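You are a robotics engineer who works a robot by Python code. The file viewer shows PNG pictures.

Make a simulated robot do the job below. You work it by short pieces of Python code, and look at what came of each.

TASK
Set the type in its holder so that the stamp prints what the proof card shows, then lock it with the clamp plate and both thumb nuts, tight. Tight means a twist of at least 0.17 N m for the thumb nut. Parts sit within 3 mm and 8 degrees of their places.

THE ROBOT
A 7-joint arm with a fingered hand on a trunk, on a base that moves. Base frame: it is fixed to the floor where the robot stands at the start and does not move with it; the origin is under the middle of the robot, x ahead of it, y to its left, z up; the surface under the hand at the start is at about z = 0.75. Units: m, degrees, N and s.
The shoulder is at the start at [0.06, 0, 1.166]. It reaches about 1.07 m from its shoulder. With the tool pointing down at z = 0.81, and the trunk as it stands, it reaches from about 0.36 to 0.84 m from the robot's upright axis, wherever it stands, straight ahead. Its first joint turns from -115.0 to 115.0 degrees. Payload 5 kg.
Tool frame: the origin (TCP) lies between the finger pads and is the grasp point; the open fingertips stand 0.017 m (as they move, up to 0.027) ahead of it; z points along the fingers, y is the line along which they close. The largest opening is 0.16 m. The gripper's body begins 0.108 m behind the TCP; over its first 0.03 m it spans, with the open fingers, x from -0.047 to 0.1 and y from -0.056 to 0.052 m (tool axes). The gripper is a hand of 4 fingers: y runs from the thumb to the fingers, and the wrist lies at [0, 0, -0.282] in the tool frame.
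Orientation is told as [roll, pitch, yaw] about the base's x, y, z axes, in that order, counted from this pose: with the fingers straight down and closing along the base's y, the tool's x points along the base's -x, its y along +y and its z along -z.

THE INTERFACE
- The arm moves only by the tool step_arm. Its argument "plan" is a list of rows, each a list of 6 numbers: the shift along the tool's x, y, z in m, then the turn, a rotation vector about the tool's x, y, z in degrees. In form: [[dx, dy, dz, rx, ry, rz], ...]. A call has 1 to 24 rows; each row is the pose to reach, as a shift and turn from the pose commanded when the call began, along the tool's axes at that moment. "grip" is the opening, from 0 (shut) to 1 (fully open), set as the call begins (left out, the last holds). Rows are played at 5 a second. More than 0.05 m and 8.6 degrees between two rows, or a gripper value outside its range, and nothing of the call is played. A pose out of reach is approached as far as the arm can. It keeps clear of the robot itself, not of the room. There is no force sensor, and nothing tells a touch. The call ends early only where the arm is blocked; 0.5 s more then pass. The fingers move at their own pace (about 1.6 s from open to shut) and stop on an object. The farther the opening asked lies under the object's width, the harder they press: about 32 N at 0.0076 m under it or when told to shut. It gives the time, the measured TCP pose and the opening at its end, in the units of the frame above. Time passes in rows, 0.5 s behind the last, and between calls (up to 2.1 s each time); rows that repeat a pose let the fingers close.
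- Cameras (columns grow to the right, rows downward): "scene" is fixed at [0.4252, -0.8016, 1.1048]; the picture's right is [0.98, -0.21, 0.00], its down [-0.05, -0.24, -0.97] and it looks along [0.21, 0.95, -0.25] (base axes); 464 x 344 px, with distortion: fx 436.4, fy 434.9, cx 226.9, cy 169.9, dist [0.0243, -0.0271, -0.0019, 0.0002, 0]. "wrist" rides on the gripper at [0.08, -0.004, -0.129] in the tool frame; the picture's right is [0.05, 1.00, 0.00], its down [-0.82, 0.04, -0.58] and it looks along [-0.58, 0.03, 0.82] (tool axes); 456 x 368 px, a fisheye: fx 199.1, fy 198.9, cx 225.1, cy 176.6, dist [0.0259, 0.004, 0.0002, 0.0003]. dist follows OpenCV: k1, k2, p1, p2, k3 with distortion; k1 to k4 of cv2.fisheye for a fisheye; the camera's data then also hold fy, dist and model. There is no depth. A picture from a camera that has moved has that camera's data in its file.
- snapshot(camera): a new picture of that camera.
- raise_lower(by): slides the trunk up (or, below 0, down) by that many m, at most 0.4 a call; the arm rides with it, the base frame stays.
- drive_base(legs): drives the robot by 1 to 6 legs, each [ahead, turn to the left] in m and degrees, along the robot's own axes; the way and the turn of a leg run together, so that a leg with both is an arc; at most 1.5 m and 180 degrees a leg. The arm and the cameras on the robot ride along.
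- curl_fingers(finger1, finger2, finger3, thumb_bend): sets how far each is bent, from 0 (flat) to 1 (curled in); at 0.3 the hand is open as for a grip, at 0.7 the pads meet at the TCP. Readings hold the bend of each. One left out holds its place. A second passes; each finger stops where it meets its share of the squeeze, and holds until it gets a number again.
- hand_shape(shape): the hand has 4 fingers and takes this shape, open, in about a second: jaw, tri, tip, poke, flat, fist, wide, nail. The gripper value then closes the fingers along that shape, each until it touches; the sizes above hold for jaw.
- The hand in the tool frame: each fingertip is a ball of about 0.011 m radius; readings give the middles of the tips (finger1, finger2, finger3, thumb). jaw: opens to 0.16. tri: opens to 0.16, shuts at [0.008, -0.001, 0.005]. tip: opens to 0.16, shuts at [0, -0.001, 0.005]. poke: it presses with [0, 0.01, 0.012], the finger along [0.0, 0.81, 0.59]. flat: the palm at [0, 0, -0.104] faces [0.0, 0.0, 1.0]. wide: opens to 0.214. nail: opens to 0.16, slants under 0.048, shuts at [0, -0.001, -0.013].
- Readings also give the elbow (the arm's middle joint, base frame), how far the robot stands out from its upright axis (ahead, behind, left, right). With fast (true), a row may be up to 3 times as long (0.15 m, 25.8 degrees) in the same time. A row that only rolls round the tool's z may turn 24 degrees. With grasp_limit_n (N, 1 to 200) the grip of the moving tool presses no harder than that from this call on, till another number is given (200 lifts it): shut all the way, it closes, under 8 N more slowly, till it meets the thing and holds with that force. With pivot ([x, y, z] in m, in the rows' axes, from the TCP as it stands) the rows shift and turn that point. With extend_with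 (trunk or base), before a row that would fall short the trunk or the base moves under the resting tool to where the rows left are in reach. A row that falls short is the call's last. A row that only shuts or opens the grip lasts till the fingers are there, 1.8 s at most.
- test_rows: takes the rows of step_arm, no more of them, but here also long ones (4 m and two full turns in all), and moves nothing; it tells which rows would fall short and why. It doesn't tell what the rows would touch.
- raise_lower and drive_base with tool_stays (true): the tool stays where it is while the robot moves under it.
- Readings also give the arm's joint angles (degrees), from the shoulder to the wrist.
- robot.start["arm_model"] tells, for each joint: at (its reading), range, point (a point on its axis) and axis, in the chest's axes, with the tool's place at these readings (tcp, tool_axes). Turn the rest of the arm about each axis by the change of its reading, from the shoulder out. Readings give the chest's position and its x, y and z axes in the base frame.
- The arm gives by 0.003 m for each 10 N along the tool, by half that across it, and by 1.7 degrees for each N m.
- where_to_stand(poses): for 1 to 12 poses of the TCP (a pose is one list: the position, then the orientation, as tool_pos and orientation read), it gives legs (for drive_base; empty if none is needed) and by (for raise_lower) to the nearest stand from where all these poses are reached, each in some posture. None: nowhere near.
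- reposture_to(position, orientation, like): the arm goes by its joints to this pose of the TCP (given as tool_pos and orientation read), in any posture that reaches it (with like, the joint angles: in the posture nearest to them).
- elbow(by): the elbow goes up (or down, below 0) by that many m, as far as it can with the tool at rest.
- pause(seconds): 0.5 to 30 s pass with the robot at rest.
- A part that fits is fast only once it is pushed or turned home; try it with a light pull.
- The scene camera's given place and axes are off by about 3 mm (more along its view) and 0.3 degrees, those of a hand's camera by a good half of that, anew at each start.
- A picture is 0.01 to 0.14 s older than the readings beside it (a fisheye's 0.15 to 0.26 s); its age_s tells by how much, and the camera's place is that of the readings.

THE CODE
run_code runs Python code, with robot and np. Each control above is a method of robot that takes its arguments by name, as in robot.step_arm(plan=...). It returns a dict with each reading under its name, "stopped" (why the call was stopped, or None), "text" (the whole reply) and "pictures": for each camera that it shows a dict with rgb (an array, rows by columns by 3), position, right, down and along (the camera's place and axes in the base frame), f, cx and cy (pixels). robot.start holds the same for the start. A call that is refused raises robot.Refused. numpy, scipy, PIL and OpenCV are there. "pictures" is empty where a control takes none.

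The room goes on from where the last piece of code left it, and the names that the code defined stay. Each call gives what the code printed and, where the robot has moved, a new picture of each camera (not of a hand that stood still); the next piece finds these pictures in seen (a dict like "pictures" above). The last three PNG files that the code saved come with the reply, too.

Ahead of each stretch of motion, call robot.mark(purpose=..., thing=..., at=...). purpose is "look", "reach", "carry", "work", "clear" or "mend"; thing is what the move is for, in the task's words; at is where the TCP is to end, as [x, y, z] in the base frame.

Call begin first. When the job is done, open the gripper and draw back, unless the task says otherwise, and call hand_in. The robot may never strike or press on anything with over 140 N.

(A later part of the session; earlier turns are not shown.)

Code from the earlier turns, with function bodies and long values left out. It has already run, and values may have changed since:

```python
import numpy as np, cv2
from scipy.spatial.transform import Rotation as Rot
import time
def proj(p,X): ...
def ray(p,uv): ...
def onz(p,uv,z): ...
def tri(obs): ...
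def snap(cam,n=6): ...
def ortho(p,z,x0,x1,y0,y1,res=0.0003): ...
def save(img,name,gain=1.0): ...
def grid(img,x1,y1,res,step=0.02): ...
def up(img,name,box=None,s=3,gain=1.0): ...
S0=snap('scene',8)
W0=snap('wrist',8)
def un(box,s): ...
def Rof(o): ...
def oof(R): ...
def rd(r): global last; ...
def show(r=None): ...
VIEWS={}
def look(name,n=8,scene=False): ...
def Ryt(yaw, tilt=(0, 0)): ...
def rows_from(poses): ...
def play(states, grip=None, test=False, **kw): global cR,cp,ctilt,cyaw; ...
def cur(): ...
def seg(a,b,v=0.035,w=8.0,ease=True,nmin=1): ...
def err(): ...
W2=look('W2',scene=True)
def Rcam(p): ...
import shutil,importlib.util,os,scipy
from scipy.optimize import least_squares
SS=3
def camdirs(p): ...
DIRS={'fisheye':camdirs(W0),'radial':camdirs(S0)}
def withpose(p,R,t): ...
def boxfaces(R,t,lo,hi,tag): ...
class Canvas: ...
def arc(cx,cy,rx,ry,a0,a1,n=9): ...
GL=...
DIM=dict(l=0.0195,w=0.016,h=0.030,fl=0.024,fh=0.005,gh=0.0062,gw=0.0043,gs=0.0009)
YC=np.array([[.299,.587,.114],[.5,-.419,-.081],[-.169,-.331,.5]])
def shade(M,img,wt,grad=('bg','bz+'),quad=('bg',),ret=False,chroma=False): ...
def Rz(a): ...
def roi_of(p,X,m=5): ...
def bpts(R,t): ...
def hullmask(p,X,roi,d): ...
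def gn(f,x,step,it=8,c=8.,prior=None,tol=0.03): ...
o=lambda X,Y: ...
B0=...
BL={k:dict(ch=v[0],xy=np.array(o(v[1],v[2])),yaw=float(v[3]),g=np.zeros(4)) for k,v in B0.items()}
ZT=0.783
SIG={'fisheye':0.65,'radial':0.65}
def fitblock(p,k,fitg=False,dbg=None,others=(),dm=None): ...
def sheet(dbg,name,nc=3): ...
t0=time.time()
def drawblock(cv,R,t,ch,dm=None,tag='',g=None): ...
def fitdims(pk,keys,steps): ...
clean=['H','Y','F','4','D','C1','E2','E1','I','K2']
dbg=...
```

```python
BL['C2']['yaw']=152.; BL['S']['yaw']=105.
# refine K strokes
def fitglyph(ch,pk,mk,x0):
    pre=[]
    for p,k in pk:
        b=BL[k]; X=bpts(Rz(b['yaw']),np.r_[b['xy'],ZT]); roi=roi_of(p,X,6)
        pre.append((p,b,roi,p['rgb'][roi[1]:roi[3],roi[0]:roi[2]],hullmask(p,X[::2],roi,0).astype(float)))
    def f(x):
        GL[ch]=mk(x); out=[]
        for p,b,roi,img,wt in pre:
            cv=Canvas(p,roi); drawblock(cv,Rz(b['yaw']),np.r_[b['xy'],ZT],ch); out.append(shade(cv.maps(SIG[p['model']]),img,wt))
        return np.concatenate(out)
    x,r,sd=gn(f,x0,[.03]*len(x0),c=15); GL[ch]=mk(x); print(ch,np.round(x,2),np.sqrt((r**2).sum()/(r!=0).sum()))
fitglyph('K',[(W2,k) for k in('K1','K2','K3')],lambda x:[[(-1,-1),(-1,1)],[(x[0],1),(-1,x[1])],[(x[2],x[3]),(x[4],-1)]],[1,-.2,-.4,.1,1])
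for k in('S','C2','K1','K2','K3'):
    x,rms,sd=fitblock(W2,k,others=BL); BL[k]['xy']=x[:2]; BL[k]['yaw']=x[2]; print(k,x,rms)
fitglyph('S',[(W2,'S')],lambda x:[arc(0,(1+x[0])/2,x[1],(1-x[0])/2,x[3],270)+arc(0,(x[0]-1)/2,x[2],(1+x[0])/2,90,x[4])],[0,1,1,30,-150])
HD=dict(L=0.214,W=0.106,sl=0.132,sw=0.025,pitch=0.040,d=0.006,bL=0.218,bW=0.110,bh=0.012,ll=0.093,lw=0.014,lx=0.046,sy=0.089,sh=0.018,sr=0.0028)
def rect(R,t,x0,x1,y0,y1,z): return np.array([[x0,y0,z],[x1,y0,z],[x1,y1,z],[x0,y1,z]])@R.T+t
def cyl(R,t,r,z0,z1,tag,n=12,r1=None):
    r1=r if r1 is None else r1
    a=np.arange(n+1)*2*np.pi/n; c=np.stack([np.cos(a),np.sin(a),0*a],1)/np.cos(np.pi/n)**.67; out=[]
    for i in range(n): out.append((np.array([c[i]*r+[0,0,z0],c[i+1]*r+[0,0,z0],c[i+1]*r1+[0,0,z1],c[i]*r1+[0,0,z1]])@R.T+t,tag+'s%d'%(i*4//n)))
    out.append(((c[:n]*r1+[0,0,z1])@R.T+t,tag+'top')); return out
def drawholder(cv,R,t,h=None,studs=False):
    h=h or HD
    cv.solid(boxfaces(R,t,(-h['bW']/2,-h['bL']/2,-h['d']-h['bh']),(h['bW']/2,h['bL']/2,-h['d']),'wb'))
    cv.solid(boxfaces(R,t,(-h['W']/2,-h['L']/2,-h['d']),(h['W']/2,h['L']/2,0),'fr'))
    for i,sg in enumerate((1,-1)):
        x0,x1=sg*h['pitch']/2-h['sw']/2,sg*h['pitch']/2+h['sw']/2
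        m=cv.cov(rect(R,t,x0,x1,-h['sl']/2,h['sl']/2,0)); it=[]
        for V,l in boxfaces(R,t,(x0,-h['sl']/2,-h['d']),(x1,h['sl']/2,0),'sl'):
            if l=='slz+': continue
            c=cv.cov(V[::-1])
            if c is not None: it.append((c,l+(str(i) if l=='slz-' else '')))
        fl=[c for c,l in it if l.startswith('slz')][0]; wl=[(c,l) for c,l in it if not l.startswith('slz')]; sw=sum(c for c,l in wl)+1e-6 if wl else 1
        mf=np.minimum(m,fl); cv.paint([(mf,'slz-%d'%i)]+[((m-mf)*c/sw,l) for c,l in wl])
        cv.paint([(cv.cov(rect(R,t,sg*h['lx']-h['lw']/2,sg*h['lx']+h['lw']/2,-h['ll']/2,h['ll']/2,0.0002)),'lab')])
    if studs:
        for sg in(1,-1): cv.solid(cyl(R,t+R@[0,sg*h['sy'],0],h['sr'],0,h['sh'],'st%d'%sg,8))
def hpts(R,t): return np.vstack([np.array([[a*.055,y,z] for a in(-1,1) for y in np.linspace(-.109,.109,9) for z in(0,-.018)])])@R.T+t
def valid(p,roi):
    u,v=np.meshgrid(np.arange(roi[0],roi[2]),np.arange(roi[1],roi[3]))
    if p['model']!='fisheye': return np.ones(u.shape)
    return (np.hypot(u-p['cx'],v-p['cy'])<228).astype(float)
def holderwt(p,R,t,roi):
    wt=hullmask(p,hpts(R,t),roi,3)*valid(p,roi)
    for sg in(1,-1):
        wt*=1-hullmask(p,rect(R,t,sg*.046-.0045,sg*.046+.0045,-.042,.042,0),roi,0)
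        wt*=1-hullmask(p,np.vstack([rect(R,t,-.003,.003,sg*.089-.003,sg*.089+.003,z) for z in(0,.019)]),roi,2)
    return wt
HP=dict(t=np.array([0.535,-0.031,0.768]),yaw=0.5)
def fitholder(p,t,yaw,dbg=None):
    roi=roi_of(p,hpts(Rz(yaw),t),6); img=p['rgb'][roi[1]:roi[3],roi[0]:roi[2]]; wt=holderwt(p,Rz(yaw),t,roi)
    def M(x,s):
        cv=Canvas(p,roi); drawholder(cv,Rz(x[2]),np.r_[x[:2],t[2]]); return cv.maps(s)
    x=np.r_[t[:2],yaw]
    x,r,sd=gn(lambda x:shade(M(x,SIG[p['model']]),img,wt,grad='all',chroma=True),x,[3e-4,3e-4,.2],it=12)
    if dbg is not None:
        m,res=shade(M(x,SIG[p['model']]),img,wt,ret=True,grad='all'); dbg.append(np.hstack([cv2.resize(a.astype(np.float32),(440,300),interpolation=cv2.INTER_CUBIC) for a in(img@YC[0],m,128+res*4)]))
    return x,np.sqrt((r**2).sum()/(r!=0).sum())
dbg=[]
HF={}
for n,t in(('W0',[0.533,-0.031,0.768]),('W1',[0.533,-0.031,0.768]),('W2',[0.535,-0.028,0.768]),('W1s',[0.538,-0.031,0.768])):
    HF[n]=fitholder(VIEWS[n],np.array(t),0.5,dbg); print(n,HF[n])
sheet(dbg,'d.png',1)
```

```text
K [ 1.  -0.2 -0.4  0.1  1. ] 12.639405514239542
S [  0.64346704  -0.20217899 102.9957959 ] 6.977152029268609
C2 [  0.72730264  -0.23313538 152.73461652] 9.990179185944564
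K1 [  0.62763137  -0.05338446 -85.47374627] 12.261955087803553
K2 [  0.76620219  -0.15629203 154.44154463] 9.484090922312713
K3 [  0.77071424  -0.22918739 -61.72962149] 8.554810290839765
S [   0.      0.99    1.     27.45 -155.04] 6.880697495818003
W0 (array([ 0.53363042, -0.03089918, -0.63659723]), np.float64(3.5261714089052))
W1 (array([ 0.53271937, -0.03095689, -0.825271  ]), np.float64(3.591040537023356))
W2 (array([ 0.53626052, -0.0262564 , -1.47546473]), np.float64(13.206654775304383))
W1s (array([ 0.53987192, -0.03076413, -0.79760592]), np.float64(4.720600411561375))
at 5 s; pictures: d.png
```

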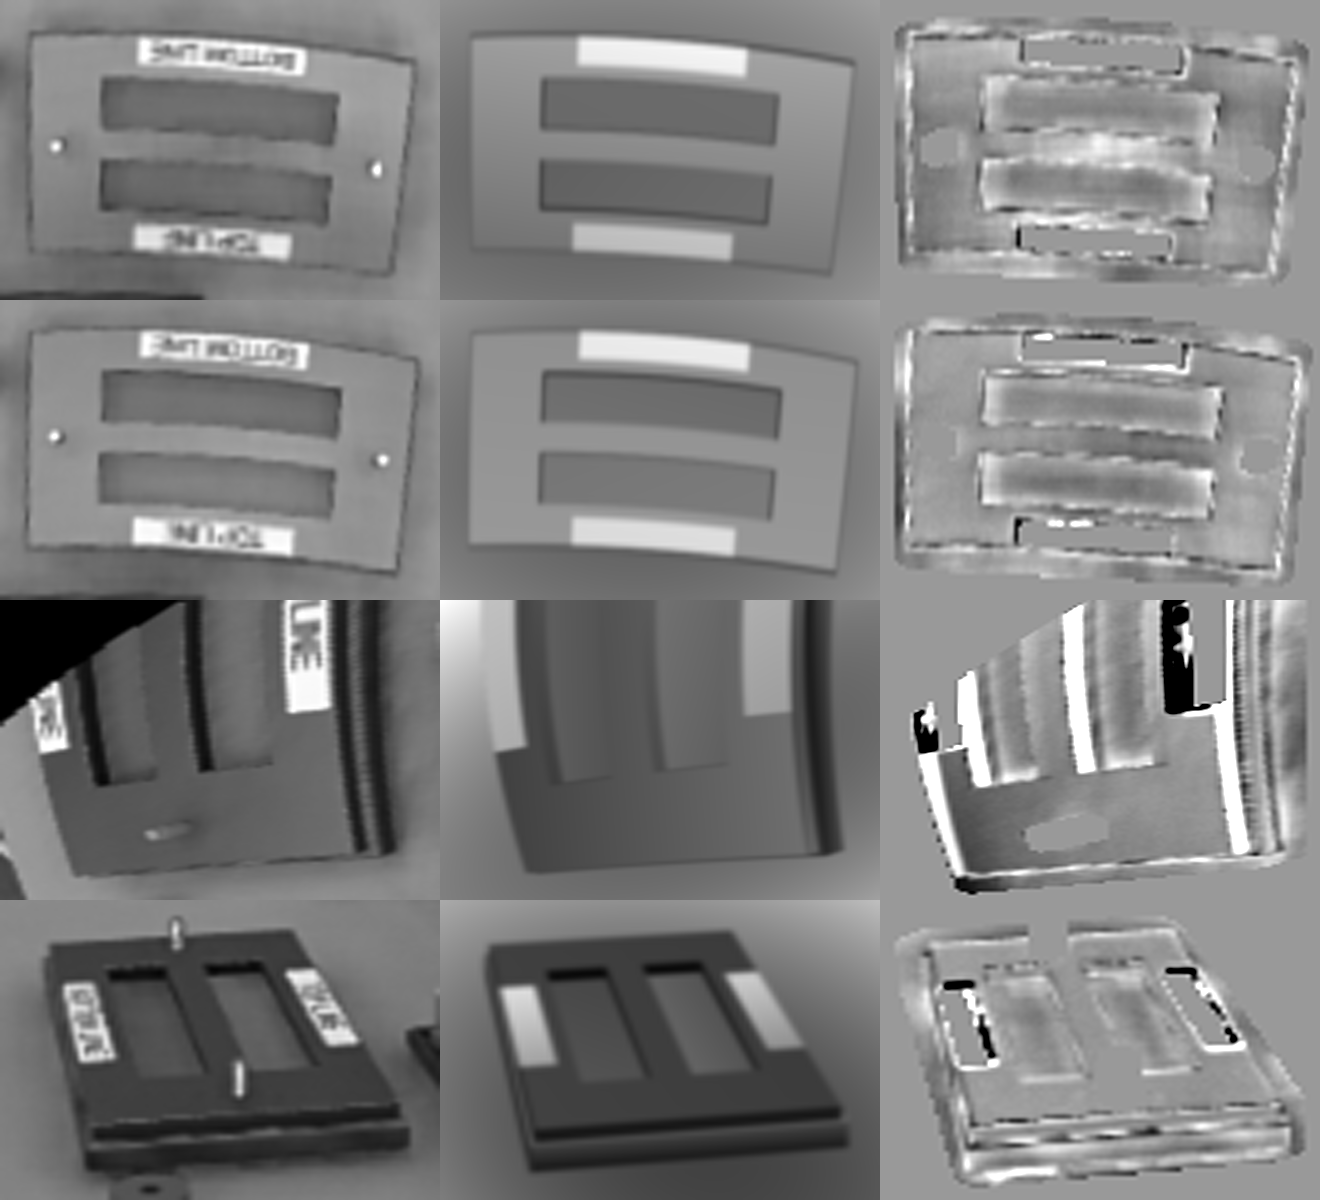

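```python
def fitblock2(p,k,xy0,dbg=None,present=None,fityaw=True,off=None,toponly=False,z=None,yaw0=None):
    z=ZT if z is None else z
    b=BL[k]; yaw0=b['yaw'] if yaw0 is None else yaw0; R=Rz(yaw0); t=np.r_[xy0,z]; X=bpts(R,t); roi=roi_of(p,X,6); off=xy0-b['xy']
    img=p['rgb'][roi[1]:roi[3],roi[0]:roi[2]]; wt=hullmask(p,X[::2] if toponly else X,roi,2 if toponly else 3).astype(float)*valid(p,roi)
    near=[k]
    for k2 in (present if present is not None else BL):
        if k2!=k and (hullmask(p,bpts(Rz(BL[k2]['yaw']),np.r_[BL[k2]['xy']+off,z]),roi,1)*wt).any(): near.append(k2)
    near.sort(key=lambda q:-np.linalg.norm(BL[q]['xy']-p['position'][:2]))
    def M(x):
        cv=Canvas(p,roi)
        for q in near:
            if q==k: drawblock(cv,Rz(x[2] if fityaw else yaw0),np.r_[x[:2],z],b['ch'])
            else: drawblock(cv,Rz(BL[q]['yaw']),np.r_[BL[q]['xy']+off,z],BL[q]['ch'],tag=q)
        return cv.maps(SIG[p['model']])
    x0=np.r_[xy0,yaw0] if fityaw else np.array(xy0)
    x,r,sd=gn(lambda x:shade(M(x),img,wt),x0,[2e-4,2e-4,.5][:len(x0)])
    if dbg is not None:
        m,res=shade(M(x),img,wt,ret=True); dbg.append(np.hstack([cv2.resize(a.astype(np.float32),(150,150),interpolation=cv2.INTER_CUBIC) for a in(img@YC[0],m,128+res*4)]))
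    return x,np.sqrt((r**2).sum()/wt.sum()),sd
OBS=[]
for k in BL: OBS.append(('W2',k,proj(W2,np.r_[BL[k]['xy'],ZT]),0.15))
def initoff(p,ks,rng,step):
    # coarse common shift by top-face brightness
    best=None; g=cv2.GaussianBlur((p['rgb']@YC[0]).astype(np.float32),(0,0),1.2)
    return None
G={'W0':lambda xy:xy+[-0.0015,-0.004],'W1':lambda xy:xy+[-0.002,-0.004],'W1s':lambda xy:xy+[0.006,-0.004]}
for n in G:
    p=VIEWS[n]; dbg=[]; out=[]
    for k in BL:
        x,rms,sd=fitblock2(p,k,G[n](BL[k]['xy']),dbg=dbg,fityaw=False)
        x,rms,sd=fitblock2(p,k,x[:2],fityaw=False)
        OBS.append((n,k,proj(p,np.r_[x[:2],ZT]),0.2)); out.append((k,np.round((x[:2]-BL[k]['xy'])*1e3,1).tolist(),round(float(rms),1)))
    print(n,out); sheet(dbg,'d_%s.png'%n)
dbg=[]; HF['W2']=fitholder(W2,np.array([0.531,-0.027,0.768]),-0.7,dbg); print(HF['W2'])
```

```text
W0 [('K1', [0.9, -5.6], 5.8), ('H', [0.7, -5.5], 6.7), ('Y', [0.0, -5.6], 5.5), ('F', [1.0, -5.2], 6.4), ('4', [-0.2, -5.1], 5.0), ('T', [0.9, -4.6], 5.0), ('D', [0.4, -4.7], 6.3), ('S', [0.7, -4.3], 6.0), ('P', [0.7, -3.8], 11.7), ('M', [0.3, -4.2], 4.4), ('7', [0.4, -3.6], 11.4), ('C2', [-0.3, -3.9], 9.9), ('K3', [-0.9, -4.1], 7.1), ('_2', [-1.8, -3.9], 7.1), ('_1', [-2.1, -4.6], 7.0), ('K2', [-1.5, -4.2], 6.9), ('C1', [-0.8, -4.8], 5.6), ('E2', [-1.1, -5.0], 5.2), ('E1', [-1.5, -5.5], 6.7), ('I', [-2.0, -5.6], 5.7)]
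W1 [('K1', [0.5, -5.5], 7.4), ('H', [0.3, -5.6], 7.2), ('Y', [-0.5, -5.6], 4.1), ('F', [0.2, -5.2], 5.6), ('4', [-0.2, -5.3], 4.5), ('T', [0.3, -4.7], 3.7), ('D', [0.0, -4.9], 4.6), ('S', [0.3, -4.2], 4.9), ('P', [0.2, -4.3], 11.7), ('M', [-0.4, -4.5], 4.8), ('7', [-0.2, -4.4], 10.8), ('C2', [-0.9, -4.5], 8.7), ('K3', [-1.2, -4.4], 6.9), ('_2', [-1.4, -4.7], 6.8), ('_1', [-2.4, -4.7], 6.5), ('K2', [-1.4, -4.7], 5.4), ('C1', [-0.7, -4.8], 4.7), ('E2', [-1.5, -5.4], 5.4), ('E1', [-1.3, -5.4], 7.6), ('I', [-2.4, -5.8], 4.6)]
W1s [('K1', [7.0, -6.1], 14.4), ('H', [5.9, -6.8], 14.3), ('Y', [5.0, -6.5], 12.5), ('F', [6.4, -5.2], 8.7), ('4', [5.9, -5.3], 9.4), ('T', [6.7, -5.0], 6.3), ('D', [6.1, -4.5], 7.6), ('S', [6.6, -3.7], 7.2), ('P', [6.3, -3.0], 7.8), ('M', [5.4, -4.5], 9.4), ('7', [5.8, -3.6], 6.7), ('C2', [5.7, -3.4], 8.1), ('K3', [5.2, -4.5], 9.2), ('_2', [4.2, -5.1], 9.9), ('_1', [3.7, -6.5], 12.3), ('K2', [5.0, -5.1], 6.6), ('C1', [5.4, -4.7], 9.0), ('E2', [5.5, -4.7], 11.3), ('E1', [4.1, -7.6], 12.2), ('I', [5.4, -4.4], 13.4)]
(array([ 0.53026806, -0.02600178, -0.11704623]), np.float64(5.97604069103063))
at 5 s; pictures: d_W0.png, d_W1.png, d_W1s.png
```

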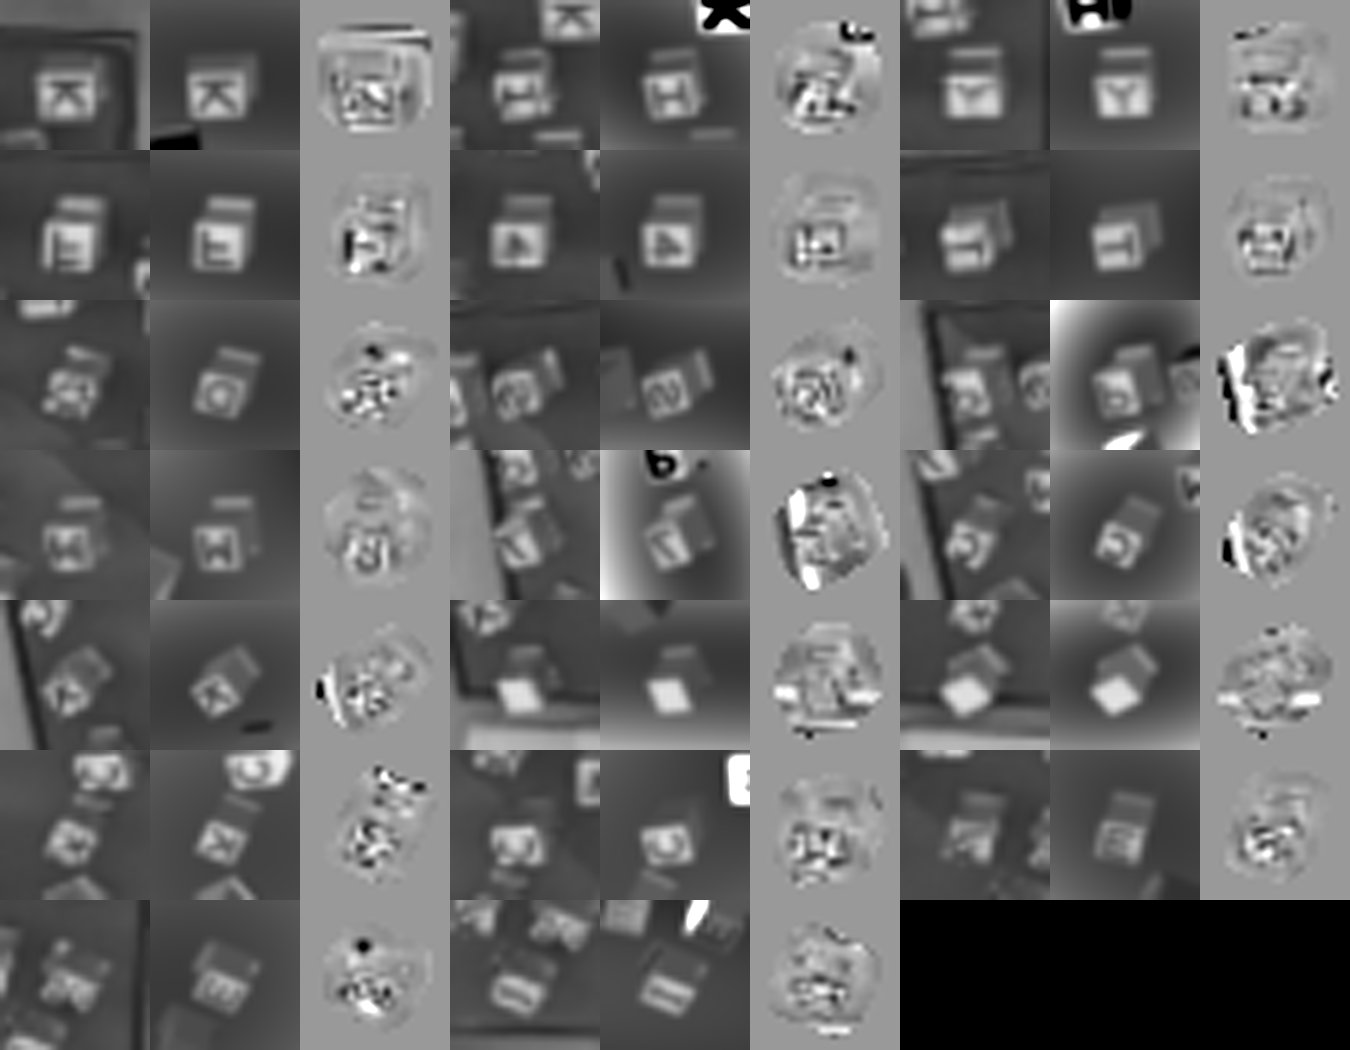

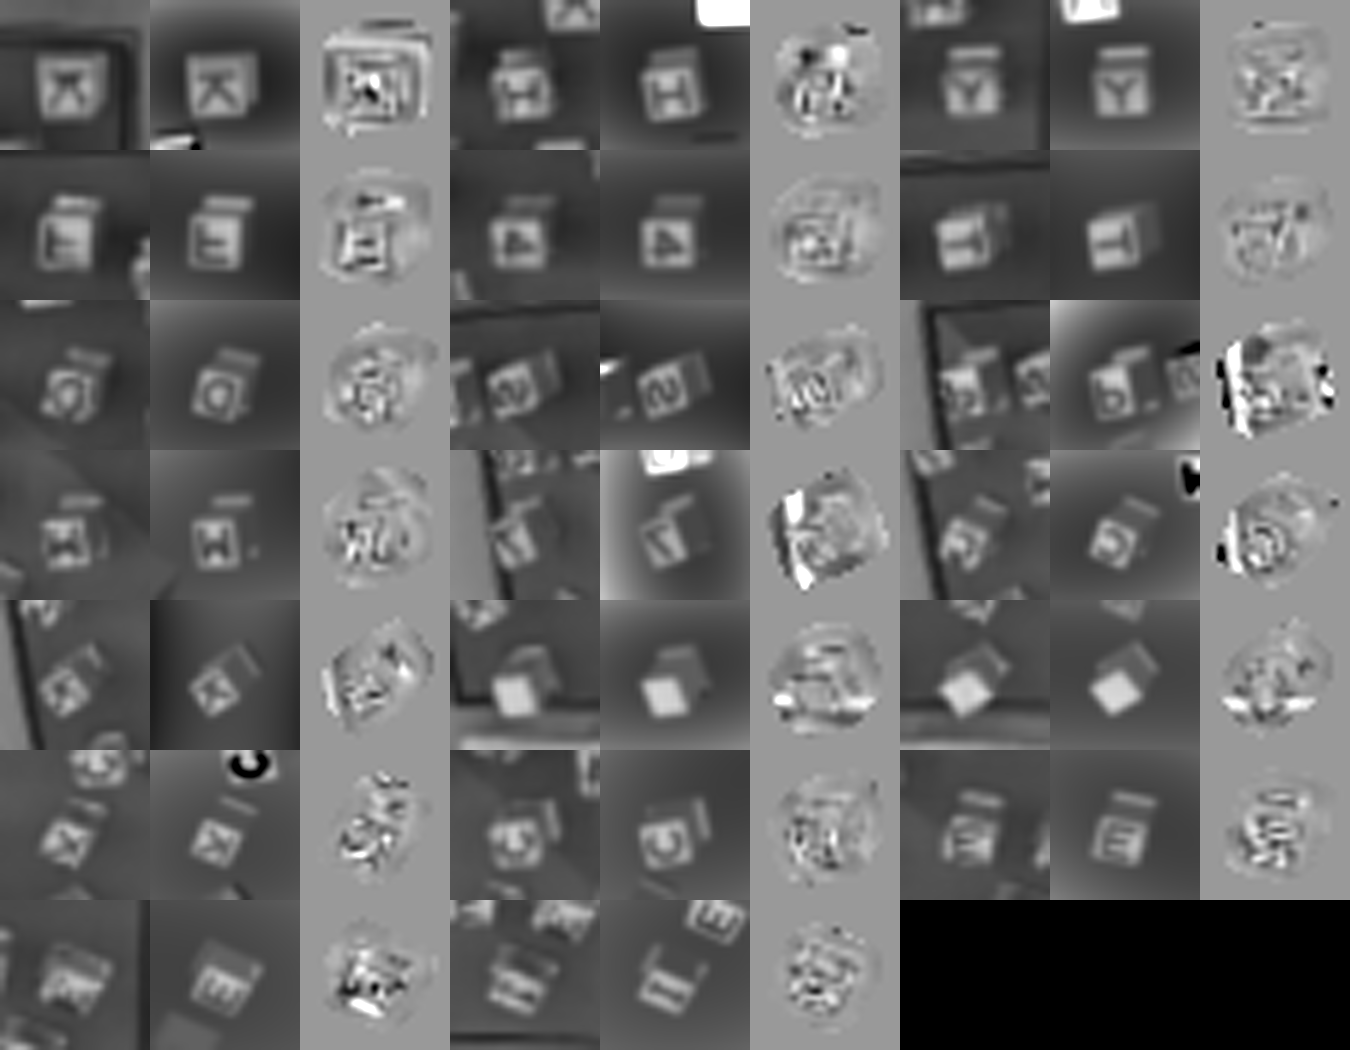

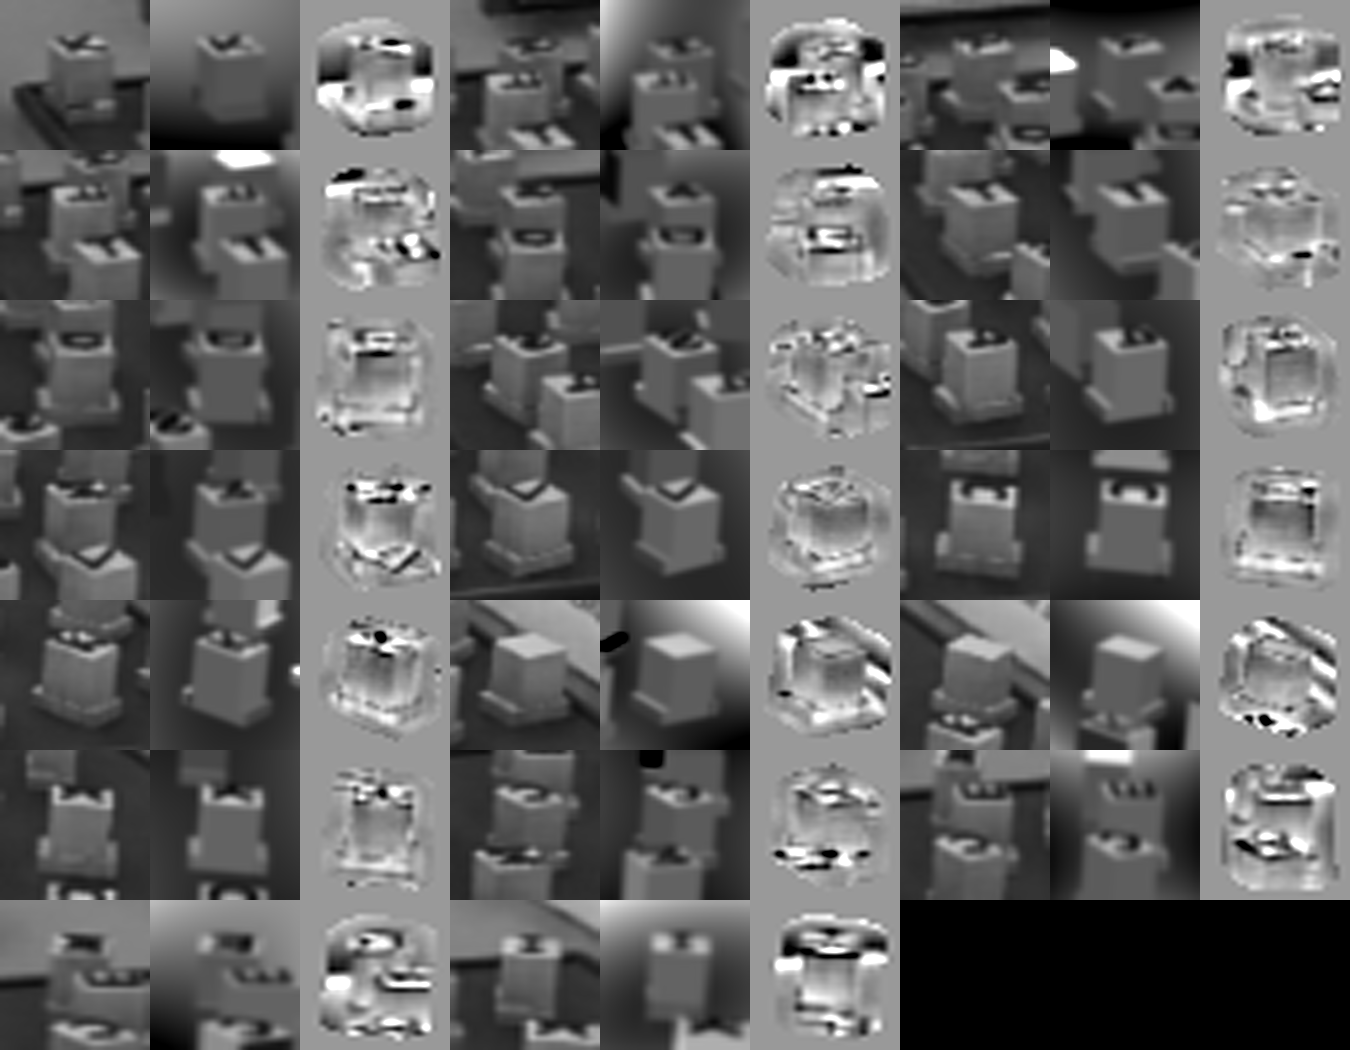

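```python
HC=np.array([[a*.053,b*.107,0] for a in(-1,1) for b in(-1,1)])
HOBS=[]
for n,(x,rms) in HF.items():
    X=(HC if n!='W2' else np.array([[a*.053,b,0] for a in(-1,1) for b in(-.107,-.04)]))
    HOBS.append((n,X,proj(VIEWS[n],X@Rz(x[2]).T+np.r_[x[:2],0.768]),0.3 if n!='W2' else 0.6))
def corrected(p,he,nz=None):
    R=Rcam(p); t=p['position']+R@he[:3]; R=R@Rot.from_rotvec(he[3:],degrees=True).as_matrix()
    if nz is not None: t=t+nz[:3]; R=Rot.from_rotvec(nz[3:],degrees=True).as_matrix()@R
    return withpose(p,R,t)
def BA(OBS,HOBS,extra=None,verbose=True):
    ks=list(BL); wv=sorted({o[0] for o in OBS+HOBS if VIEWS[o[0]]['model']=='fisheye'})
    x0=np.r_[np.zeros(12),ZT,HP['t'],HP['yaw'],np.concatenate([BL[k]['xy'] for k in ks]),np.zeros(6*len(wv))]
    byv={}
    for n,k,uv,s in OBS: byv.setdefault(n,[]).append((ks.index(k),uv,s))
    def cams(x):
        nz=x[17+2*len(ks):].reshape(-1,6)
        return {n:(corrected(VIEWS[n],x[:6],nz[wv.index(n)]) if n in wv else corrected(VIEWS[n],x[6:12])) for n in {o[0] for o in OBS+HOBS}}
    def f(x):
        C=cams(x); xy=x[17:17+2*len(ks)].reshape(-1,2); out=[]
        for n,L in byv.items():
            i=[l[0] for l in L]; out.append(((proj(C[n],np.c_[xy[i],np.full(len(i),x[12])])-np.array([l[1] for l in L]))/np.array([l[2] for l in L])[:,None]).ravel())
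        for n,X,uv,s in HOBS: out.append(((proj(C[n],X@Rz(x[16]).T+x[13:16])-uv)/s).ravel())
        out.append(x[:12]/np.array([.002]*3+[.2]*3+[.003,.003,.005]+[.3]*3))
        out.append((x[17+2*len(ks):].reshape(-1,6)/np.array([.0006]*3+[.08]*3)).ravel())
        if extra: out.append(extra(x,C))
        return np.concatenate(out)
    sc=np.r_[[.001]*3,[.1]*3,[.001]*3,[.1]*3,[.001]*4,.1,[.001]*2*len(ks),([.001]*3+[.1]*3)*len(wv)]
    s=least_squares(f,x0,x_scale=sc,loss='soft_l1',f_scale=2); x=s.x; sd=np.sqrt(np.diag(np.linalg.inv(s.jac.T@s.jac)))
    if verbose:
        print('rms',np.sqrt((s.fun**2).mean())); print('he',np.round(x[:3]*1e3,2),np.round(x[3:6],2),'sd',np.round(sd[:3]*1e3,2),np.round(sd[3:6],2)); print('scene',np.round(x[6:9]*1e3,2),np.round(x[9:12],2))
        print('ZT',x[12],sd[12],'holder',x[13:17],sd[13:17])
        for n,z in zip(wv,x[17+2*len(ks):].reshape(-1,6)): print(n,np.round(z[:3]*1e3,2),np.round(z[3:],2))
    return dict(he=x[:6],sc=x[6:12],ZT=x[12],ht=x[13:16],hyaw=x[16],xy=dict(zip(ks,x[17:17+2*len(ks)].reshape(-1,2))),C=cams(x))
res=BA(OBS,HOBS)
for k in BL: print(k,np.round(res['xy'][k],4),np.round((res['xy'][k]-BL[k]['xy'])*1e3,1),round(BL[k]['yaw'],1))
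```

```text
rms 0.501236601089469
he [2.16 0.37 0.46] [-0.34  0.15  0.01] sd [0.85 1.23 1.49] [0.11 0.12 0.13]
scene [-2.12 -0.49  1.26] [ 0.1  -0.13 -0.1 ]
ZT 0.7841393915496284 0.0018469623456538818 holder [ 0.53647128 -0.02761467  0.76910584 -0.62965182] [0.00077046 0.00077265 0.00185523 0.17208663]
W0 [-0.25  0.05  0.58] [-0.01 -0.02  0.01]
W1 [ 0.2  -0.    0.32] [ 0.01 -0.04  0.03]
W2 [ 0.12 -0.09 -1.19] [ 0.02 -0.02 -0.03]
K1 [ 0.6316 -0.0557] [ 4.  -2.3] -85.5
H [ 0.665  -0.0727] [ 3.5 -2. ] 9.6
Y [ 0.7021 -0.0603] [ 2.9 -2.1] 185.5
F [ 0.65   -0.1048] [ 3.7 -1.6] -3.6
4 [ 0.702  -0.1057] [ 3.  -1.6] 180.4
T [ 0.6426 -0.1519] [ 3.8 -1.1] 95.9
D [ 0.6876 -0.1454] [ 3.2 -1.1] 164.5
S [ 0.6472 -0.2027] [ 3.7 -0.6] 103.0
P [ 0.6503 -0.2374] [ 3.6 -0.3] 5.7
M [ 0.7025 -0.1929] [ 3.1 -0.7] 0.8
7 [ 0.6873 -0.242 ] [ 3.3 -0.3] 195.3
C2 [ 0.7302 -0.2336] [ 2.9 -0.4] 152.7
K3 [ 0.7733 -0.2298] [ 2.6 -0.6] -61.7
_2 [ 0.8184 -0.2212] [ 2.2 -0.7] 9.2
_1 [ 0.8151 -0.166 ] [ 1.9 -1. ] 121.7
K2 [ 0.7685 -0.1573] [ 2.3 -1. ] 154.4
C1 [ 0.7309 -0.141 ] [ 2.7 -1.1] 100.0
E2 [ 0.754  -0.0987] [ 2.4 -1.6] -12.6
E1 [ 0.7606 -0.0633] [ 2.2 -2. ] 63.8
I [ 0.7965 -0.0815] [ 1.8 -1.8] 63.9
at 5 s; pictures: none, as the robot has not moved
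```

```python
TC=np.array([0.0799,-0.0044,-0.1287]); RTC=Rof([0,0,0]).T@Rcam(W0)
print(RTC)
def toolcam(p,he=None):
    q=withpose(p,RTC,TC); return q if he is None else corrected(q,he)
def overlay(p,box,s,items,gain=1.6):
    img=np.clip(cv2.resize(p['rgb'][box[1]:box[3],box[0]:box[2]].astype(np.float32),None,fx=s,fy=s,interpolation=cv2.INTER_CUBIC)*gain,0,255).astype(np.uint8)
    for X,col in items:
        uv=(proj(p,X)-box[:2]+.5)*s-.5
        for q in uv: cv2.circle(img,(int(round(q[0]*16)),int(round(q[1]*16))),16,col,-1,shift=4)
    return img
def sil(p,c,r,n=40):
    d=c-p['position']; L=np.linalg.norm(d); d=d/L; a=np.cross(d,p['down']); a/=np.linalg.norm(a); b=np.cross(d,a); th=np.arange(n)*2*np.pi/n
    rr=r*np.sqrt(1-r*r/L/L); return c-d*r*r/L+rr*(np.cos(th)[:,None]*a+np.sin(th)[:,None]*b)
ims=[]
for n in('W1','W2'):
    p=toolcam(VIEWS[n],res['he']); ft=np.array(VIEWS[n]['read']['fingertips'])
    it=[(sil(p,c,r),(255,0,0)) for c,r in zip(ft,(.0105,.0105,.0105,.012))]
    ims.append(np.hstack([overlay(p,(80,130,140,190),8,it,2),overlay(p,(310,130,410,190),8,it,2)]))
save(np.vstack(ims),'w.png')
ims=[]
for n,box in(('W1s',(210,45,300,95)),('W2s',(250,195,420,245))):
    p=corrected(VIEWS[n],res['sc']); rr=VIEWS[n]['read']; R=Rof(rr['orientation']); ft=np.array(rr['fingertips'])@R.T+rr['tool_pos']
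    ims.append(overlay(p,box,8,[(sil(p,c,r,24),(255,0,0)) for c,r in zip(ft,(.0105,.0105,.0105,.012))],1.8))
save(np.vstack([np.pad(ims[0],((0,0),(0,ims[1].shape[1]-ims[0].shape[1]),(0,0))),ims[1]]),'s.png')
```

```text
[[ 0.05249797 -0.81573064 -0.5760447 ]
 [ 0.99862102  0.04281273  0.03038292]
 [-0.00012223 -0.57684539  0.81685334]]
at 5 s; pictures: w.png, s.png
```

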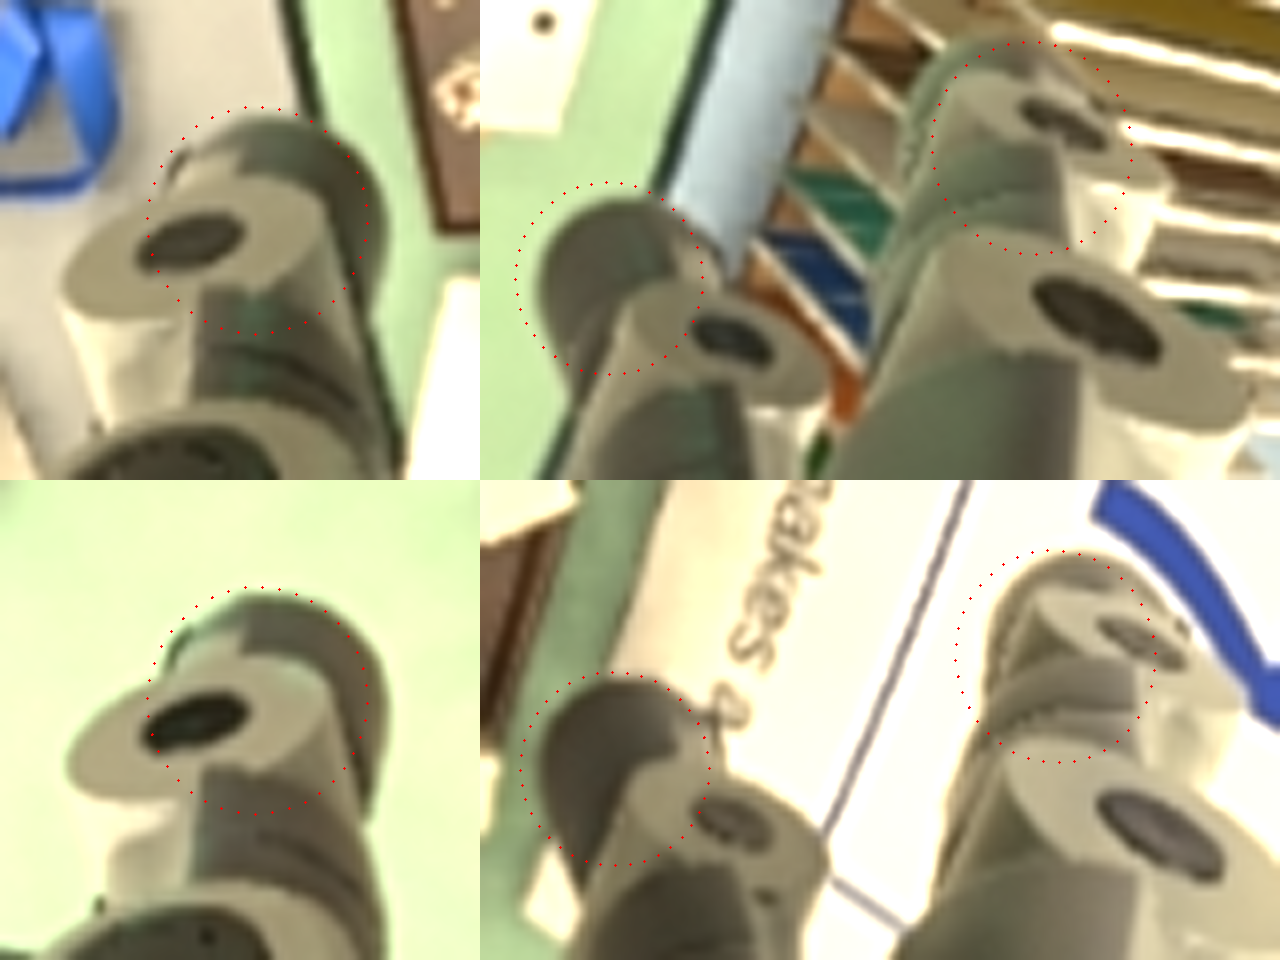

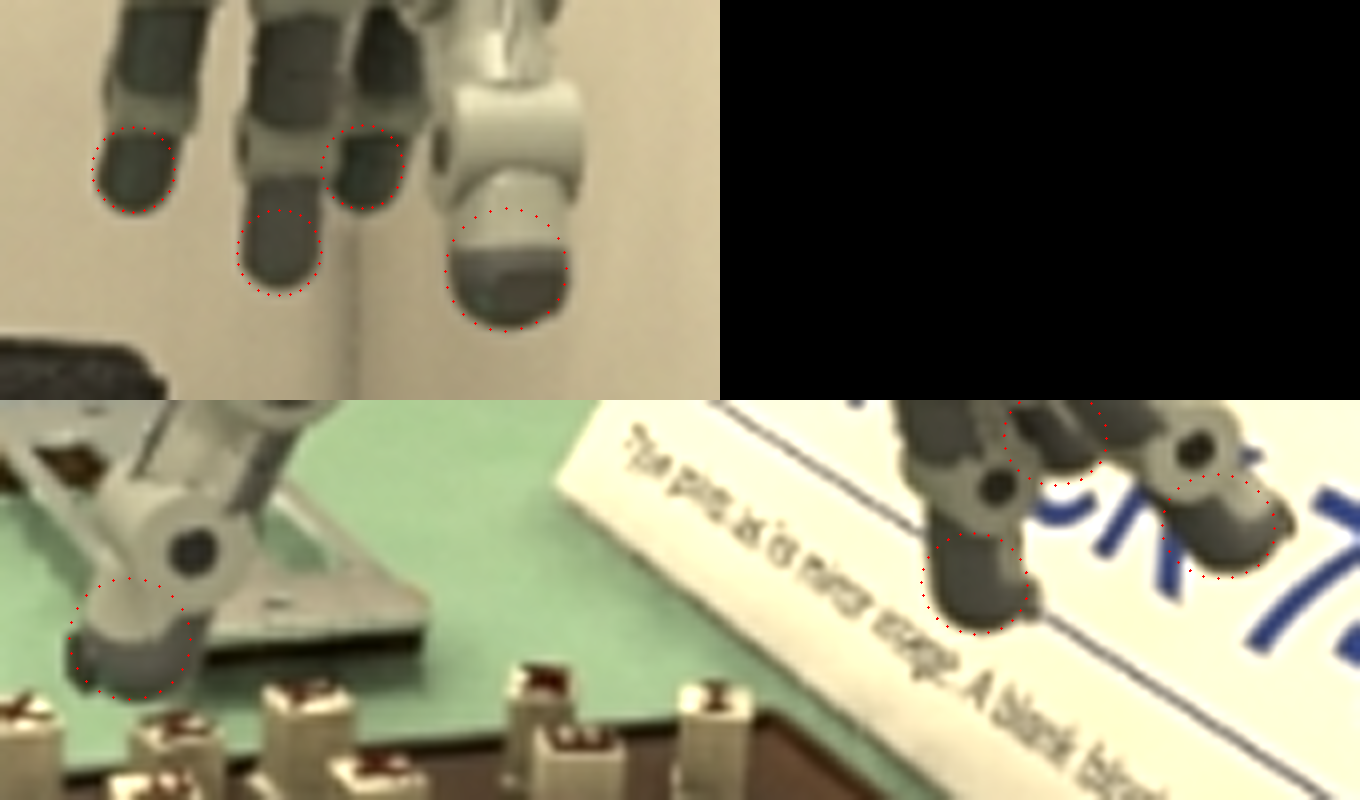

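```python
from scipy.ndimage import map_coordinates
def silpts(p,c,r,a0,a1,n=12,w=4.):
    S=proj(p,sil(p,c,r,180)); c2=proj(p,c); ang=np.degrees(np.arctan2(*(S-c2).T[::-1])); g=p['rgb']@YC[0]; out=[]
    for a in np.linspace(a0,a1,n):
        i=np.argmin(np.abs((ang-a+180)%360-180)); d=S[i]-c2; d/=np.linalg.norm(d); s=np.arange(-w,w,.05); q=S[i]+s[:,None]*d
        v=map_coordinates(g,q.T[::-1],order=3); gr=np.abs(np.gradient(v)); j=np.argmax(gr)
        if 5<j<len(s)-5: out.append(q[j])
    return np.array(out)
SIL=[]  # (view, kind, centre, radius index, pixels)
def addsil(n,i,a0,a1,w=4.):
    rr=VIEWS[n]['read']; c=np.array(rr['fingertips'][i]); r=.012 if i==3 else .010
    if VIEWS[n]['model']=='fisheye': p=toolcam(VIEWS[n],HE0)
    else: p=corrected(VIEWS[n],res['sc']); c=Rof(rr['orientation'])@c+rr['tool_pos']
    SIL.append((n,c,int(i==3),silpts(p,c,r,a0,a1,w=w)))
HE0=np.zeros(6)
addsil('W2',3,-95,15,3); addsil('W2',1,165,285,3); addsil('W0',3,-70,15,3); addsil('W0',0,170,270,3)
addsil('W1s',3,0,180,2); addsil('W1s',1,0,180,2); addsil('W1s',0,0,180,2); addsil('W2s',1,70,190,2); addsil('W2s',2,50,140,2); addsil('W2s',3,10,90,2)
RAD=[.010,.012]
def silres(x,C=None,show=False):
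    out=[]
    for n,c,ti,uv in SIL:
        wr=VIEWS[n]['model']=='fisheye'; p=toolcam(VIEWS[n],x[:6]) if wr else corrected(VIEWS[n],x[6:12])
        d=c-p['position']; L=np.linalg.norm(d); D=np.array([ray(p,q) for q in uv]); e=(np.arccos(D@d/L)*L-np.arcsin(RAD[ti]/L)*L)
        if show: print(n,ti,np.round(e*1e3,1))
        out.append(e/(0.0003 if wr else 0.0007)/np.sqrt(len(e)/2))
    return np.concatenate(out)
res=BA(OBS,HOBS,silres); silres(np.r_[res['he'],res['sc']],show=True)
for k in BL: print(k,np.round(res['xy'][k],4),np.round((res['xy'][k]-BL[k]['xy'])*1e3,1),round(BL[k]['yaw'],1))
```

```text
rms 0.5390932961321293
he [ 0.27 -0.21  0.53] [-0.32  0.16  0.18] sd [0.38 0.32 0.32] [0.09 0.1  0.08]
scene [-4.16 -0.71  2.74] [ 0.1  -0.04 -0.03]
ZT 0.7847359915561766 0.00039950040081152336 holder [ 0.53572557 -0.02779547  0.76969763 -0.74017369] [0.00040998 0.00060535 0.00049349 0.12691156]
W0 [-0.35  0.54  0.84] [ 0.04 -0.02  0.03]
W1 [0.04 0.41 0.53] [ 0.05 -0.02  0.04]
W2 [ 0.36 -0.91 -0.82] [-0.01  0.   -0.02]
W2 1 [0.2 0.  0.1 0.2 0.2 0.3 0.6 0.9 0.7 1.  1.1 1.3]
W2 0 [0.3 0.3 0.2 0.2 0.4 0.6 0.4 0.3 0.3 0.2 0.2 0.6]
W0 1 [-0.7 -0.8 -0.6 -0.6 -0.5 -0.6 -0.5 -0.4 -0.5 -0.3 -0.1]
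W0 0 [-0.4 -0.5 -0.5 -0.5 -0.5 -0.6 -0.5 -0.4 -0.3 -0.1  0.   0. ]
W1s 1 [-0.5  0.1  0.7 -0.1 -0.1 -0.3 -0.3 -0.2  0.1  0.3  0.2  0.4]
W1s 0 [-0.4 -0.5 -0.8 -0.8 -0.8 -1.  -0.9 -0.7 -0.6 -0.2  0.3  0.1]
W1s 0 [ 0.4  0.6  0.5  0.9  1.1  1.5  1.5  1.1  0.7  0.7  0.3 -0.3]
W2s 0 [0.3 0.2 0.2 0.4 0.3 0.3 0.3 0.3 0.1 0.3 0.3 0.4]
W2s 0 [-0.1 -0.1  0.  -0.3 -0.2 -0.2 -0.2 -0.5 -0.6 -0.7 -1.  -1.5]
W2s 1 [0.2 0.4 0.5 0.7 0.6 0.5 0.4 0.5]
K1 [ 0.6306 -0.0561] [ 3.  -2.8] -85.5
H [ 0.6638 -0.0731] [ 2.3 -2.5] 9.6
Y [ 0.7008 -0.0609] [ 1.7 -2.7] 185.5
F [ 0.6488 -0.1051] [ 2.5 -1.9] -3.6
4 [ 0.7006 -0.1062] [ 1.7 -2. ] 180.4
T [ 0.6413 -0.1521] [ 2.5 -1.2] 95.9
D [ 0.6862 -0.1457] [ 1.8 -1.4] 164.5
S [ 0.6458 -0.2027] [ 2.3 -0.6] 103.0
P [ 0.6488 -0.2373] [ 2.2 -0.2] 5.7
M [ 0.7009 -0.1931] [ 1.5 -0.9] 0.8
7 [ 0.6857 -0.242 ] [ 1.6 -0.3] 195.3
C2 [ 0.7284 -0.2337] [ 1.1 -0.6] 152.7
K3 [ 0.7715 -0.2301] [ 0.7 -0.9] -61.7
_2 [ 0.8164 -0.2216] [ 0.2 -1.1] 9.2
_1 [ 0.8134 -0.1666] [ 0.1 -1.6] 121.7
K2 [ 0.7669 -0.1577] [ 0.7 -1.4] 154.4
C1 [ 0.7294 -0.1414] [ 1.2 -1.5] 100.0
E2 [ 0.7525 -0.0992] [ 0.9 -2.2] -12.6
E1 [ 0.7592 -0.064 ] [ 0.7 -2.7] 63.8
I [ 0.795  -0.0822] [ 0.3 -2.5] 63.9
at 5 s; pictures: none, as the robot has not moved
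```

```python
def adopt(res):
    global ZT,HE,SC
    ZT=res['ZT']; HE=res['he']; SC=res['sc']; HP['t']=res['ht'].copy(); HP['yaw']=res['hyaw']
    for k in BL: BL[k]['xy']=res['xy'][k].copy()
adopt(res)
def dist_block(P,k):
    b=BL[k]; q=(P-b['xy'])@Rz(b['yaw'])[:2,:2]; return np.linalg.norm(np.maximum(np.abs(q)-[.009,.008],0),axis=-1)
def room(k,side,op=0.024,present=None,dx=0.):
    b=BL[k]; R=Rz(b['yaw'])[:2,:2]; u=R[:,0]*side; v=R[:,1]; out={}
    for q in (present if present is not None else BL):
        if q==k: continue
        c=[]
        for sg,r in((1,.010),(-1,.012)):
            cen=b['xy']+sg*u*(op/2+r)+v*dx
            c.append(dist_block(cen,q)-r)
            c.append(dist_block(cen+sg*u*(r+.003)+np.linspace(-.006,.006,5)[:,None]*v,q).min())
        if min(c)<0.004: out[q]=round(float(min(c))*1e3,1)
    return out
for k in BL:
    if k in 'YFMP': continue
    print(k,round(BL[k]['yaw']),'finger at letter top',room(k,1),'| finger at letter foot',room(k,-1))
```

```text
K1 -85 finger at letter top {} | finger at letter foot {'F': 2.1}
H 10 finger at letter top {'K1': 0.7, 'Y': -2.9} | finger at letter foot {'K1': 2.6, 'Y': -6.9}
4 180 finger at letter top {'E2': 2.4} | finger at letter foot {'F': 3.4}
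T 96 finger at letter top {'F': 3.9, 'S': 1.9} | finger at letter foot {'F': 0.0}
D 164 finger at letter top {'T': 2.5, 'C1': 0.0} | finger at letter foot {'T': 1.5, 'C1': 1.1}
S 103 finger at letter top {'P': -9.2} | finger at letter foot {'T': 2.4, 'P': -5.2}
7 195 finger at letter top {'P': -3.2, 'C2': -4.0} | finger at letter foot {'P': -6.4, 'C2': -0.1}
C2 153 finger at letter top {} | finger at letter foot {}
K3 -62 finger at letter top {} | finger at letter foot {}
_2 9 finger at letter top {'K3': 0.0} | finger at letter foot {'K3': 0.6}
_1 122 finger at letter top {} | finger at letter foot {}
K2 154 finger at letter top {'_1': 0.8, 'C1': -1.7} | finger at letter foot {'_1': 2.9, 'C1': -5.4}
C1 100 finger at letter top {} | finger at letter foot {'4': 3.9}
E2 -13 finger at letter top {'4': 3.8} | finger at letter foot {}
E1 64 finger at letter top {'E2': -7.5} | finger at letter foot {'E2': -3.5}
I 64 finger at letter top {} | finger at letter foot {}
at 5 s; pictures: none, as the robot has not moved
```

```python
OFF=np.array([-0.0013,-0.0012,-0.0007])   # actual - commanded
def pinchpos(xy,yaw,z,c=(0,-0.0003)):
    return np.r_[xy,z]-Ryt(yaw)@np.r_[c,0]
psi=BL['D']['yaw']+90-360
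tgt=np.r_[pinchpos(BL['D']['xy'],psi,0.816)-OFF,psi,0,0]
robot.mark(purpose='reach',thing='type block D',at=[*map(float,BL['D']['xy']),0.785])
st=seg(cur(),tgt,v=0.009)
print(len(st))
play(st,grip=0.15,grasp_limit_n=10); show(); print(err())
p=look('D0',scene=True)
up(p['rgb'],'w.png',(130,60,330,260),6,1.4)
up(VIEWS['D0s']['rgb'],'s.png',(250,150,410,280),8,1.8)
```

```text
9
{'t': 7.7, 'stopped': None, 'tool_pos': [0.6879, -0.1458, 0.8174], 'orientation': [0.0, 0.1, -105.6], 'opening': 0.0369, 'bend': [0.01, 0.63, 0.01, 0.58], 'fingertips': [[0.029, 0.1243, -0.0149], [0.0005, 0.0241, 0.0057], [-0.0301, 0.1249, -0.0148], [-0.0002, -0.0364, 0.0051]], 'joint angles': [3.2, 50.3, -15.2, 93.9, 7.6, 44.6, -24.3]}
(array([ 0.13, -1.27,  0.7 ]), array([ 0.1 , -0.03, -0.07]))
at 8 s; pictures: scene, wrist, w.png, s.png
```

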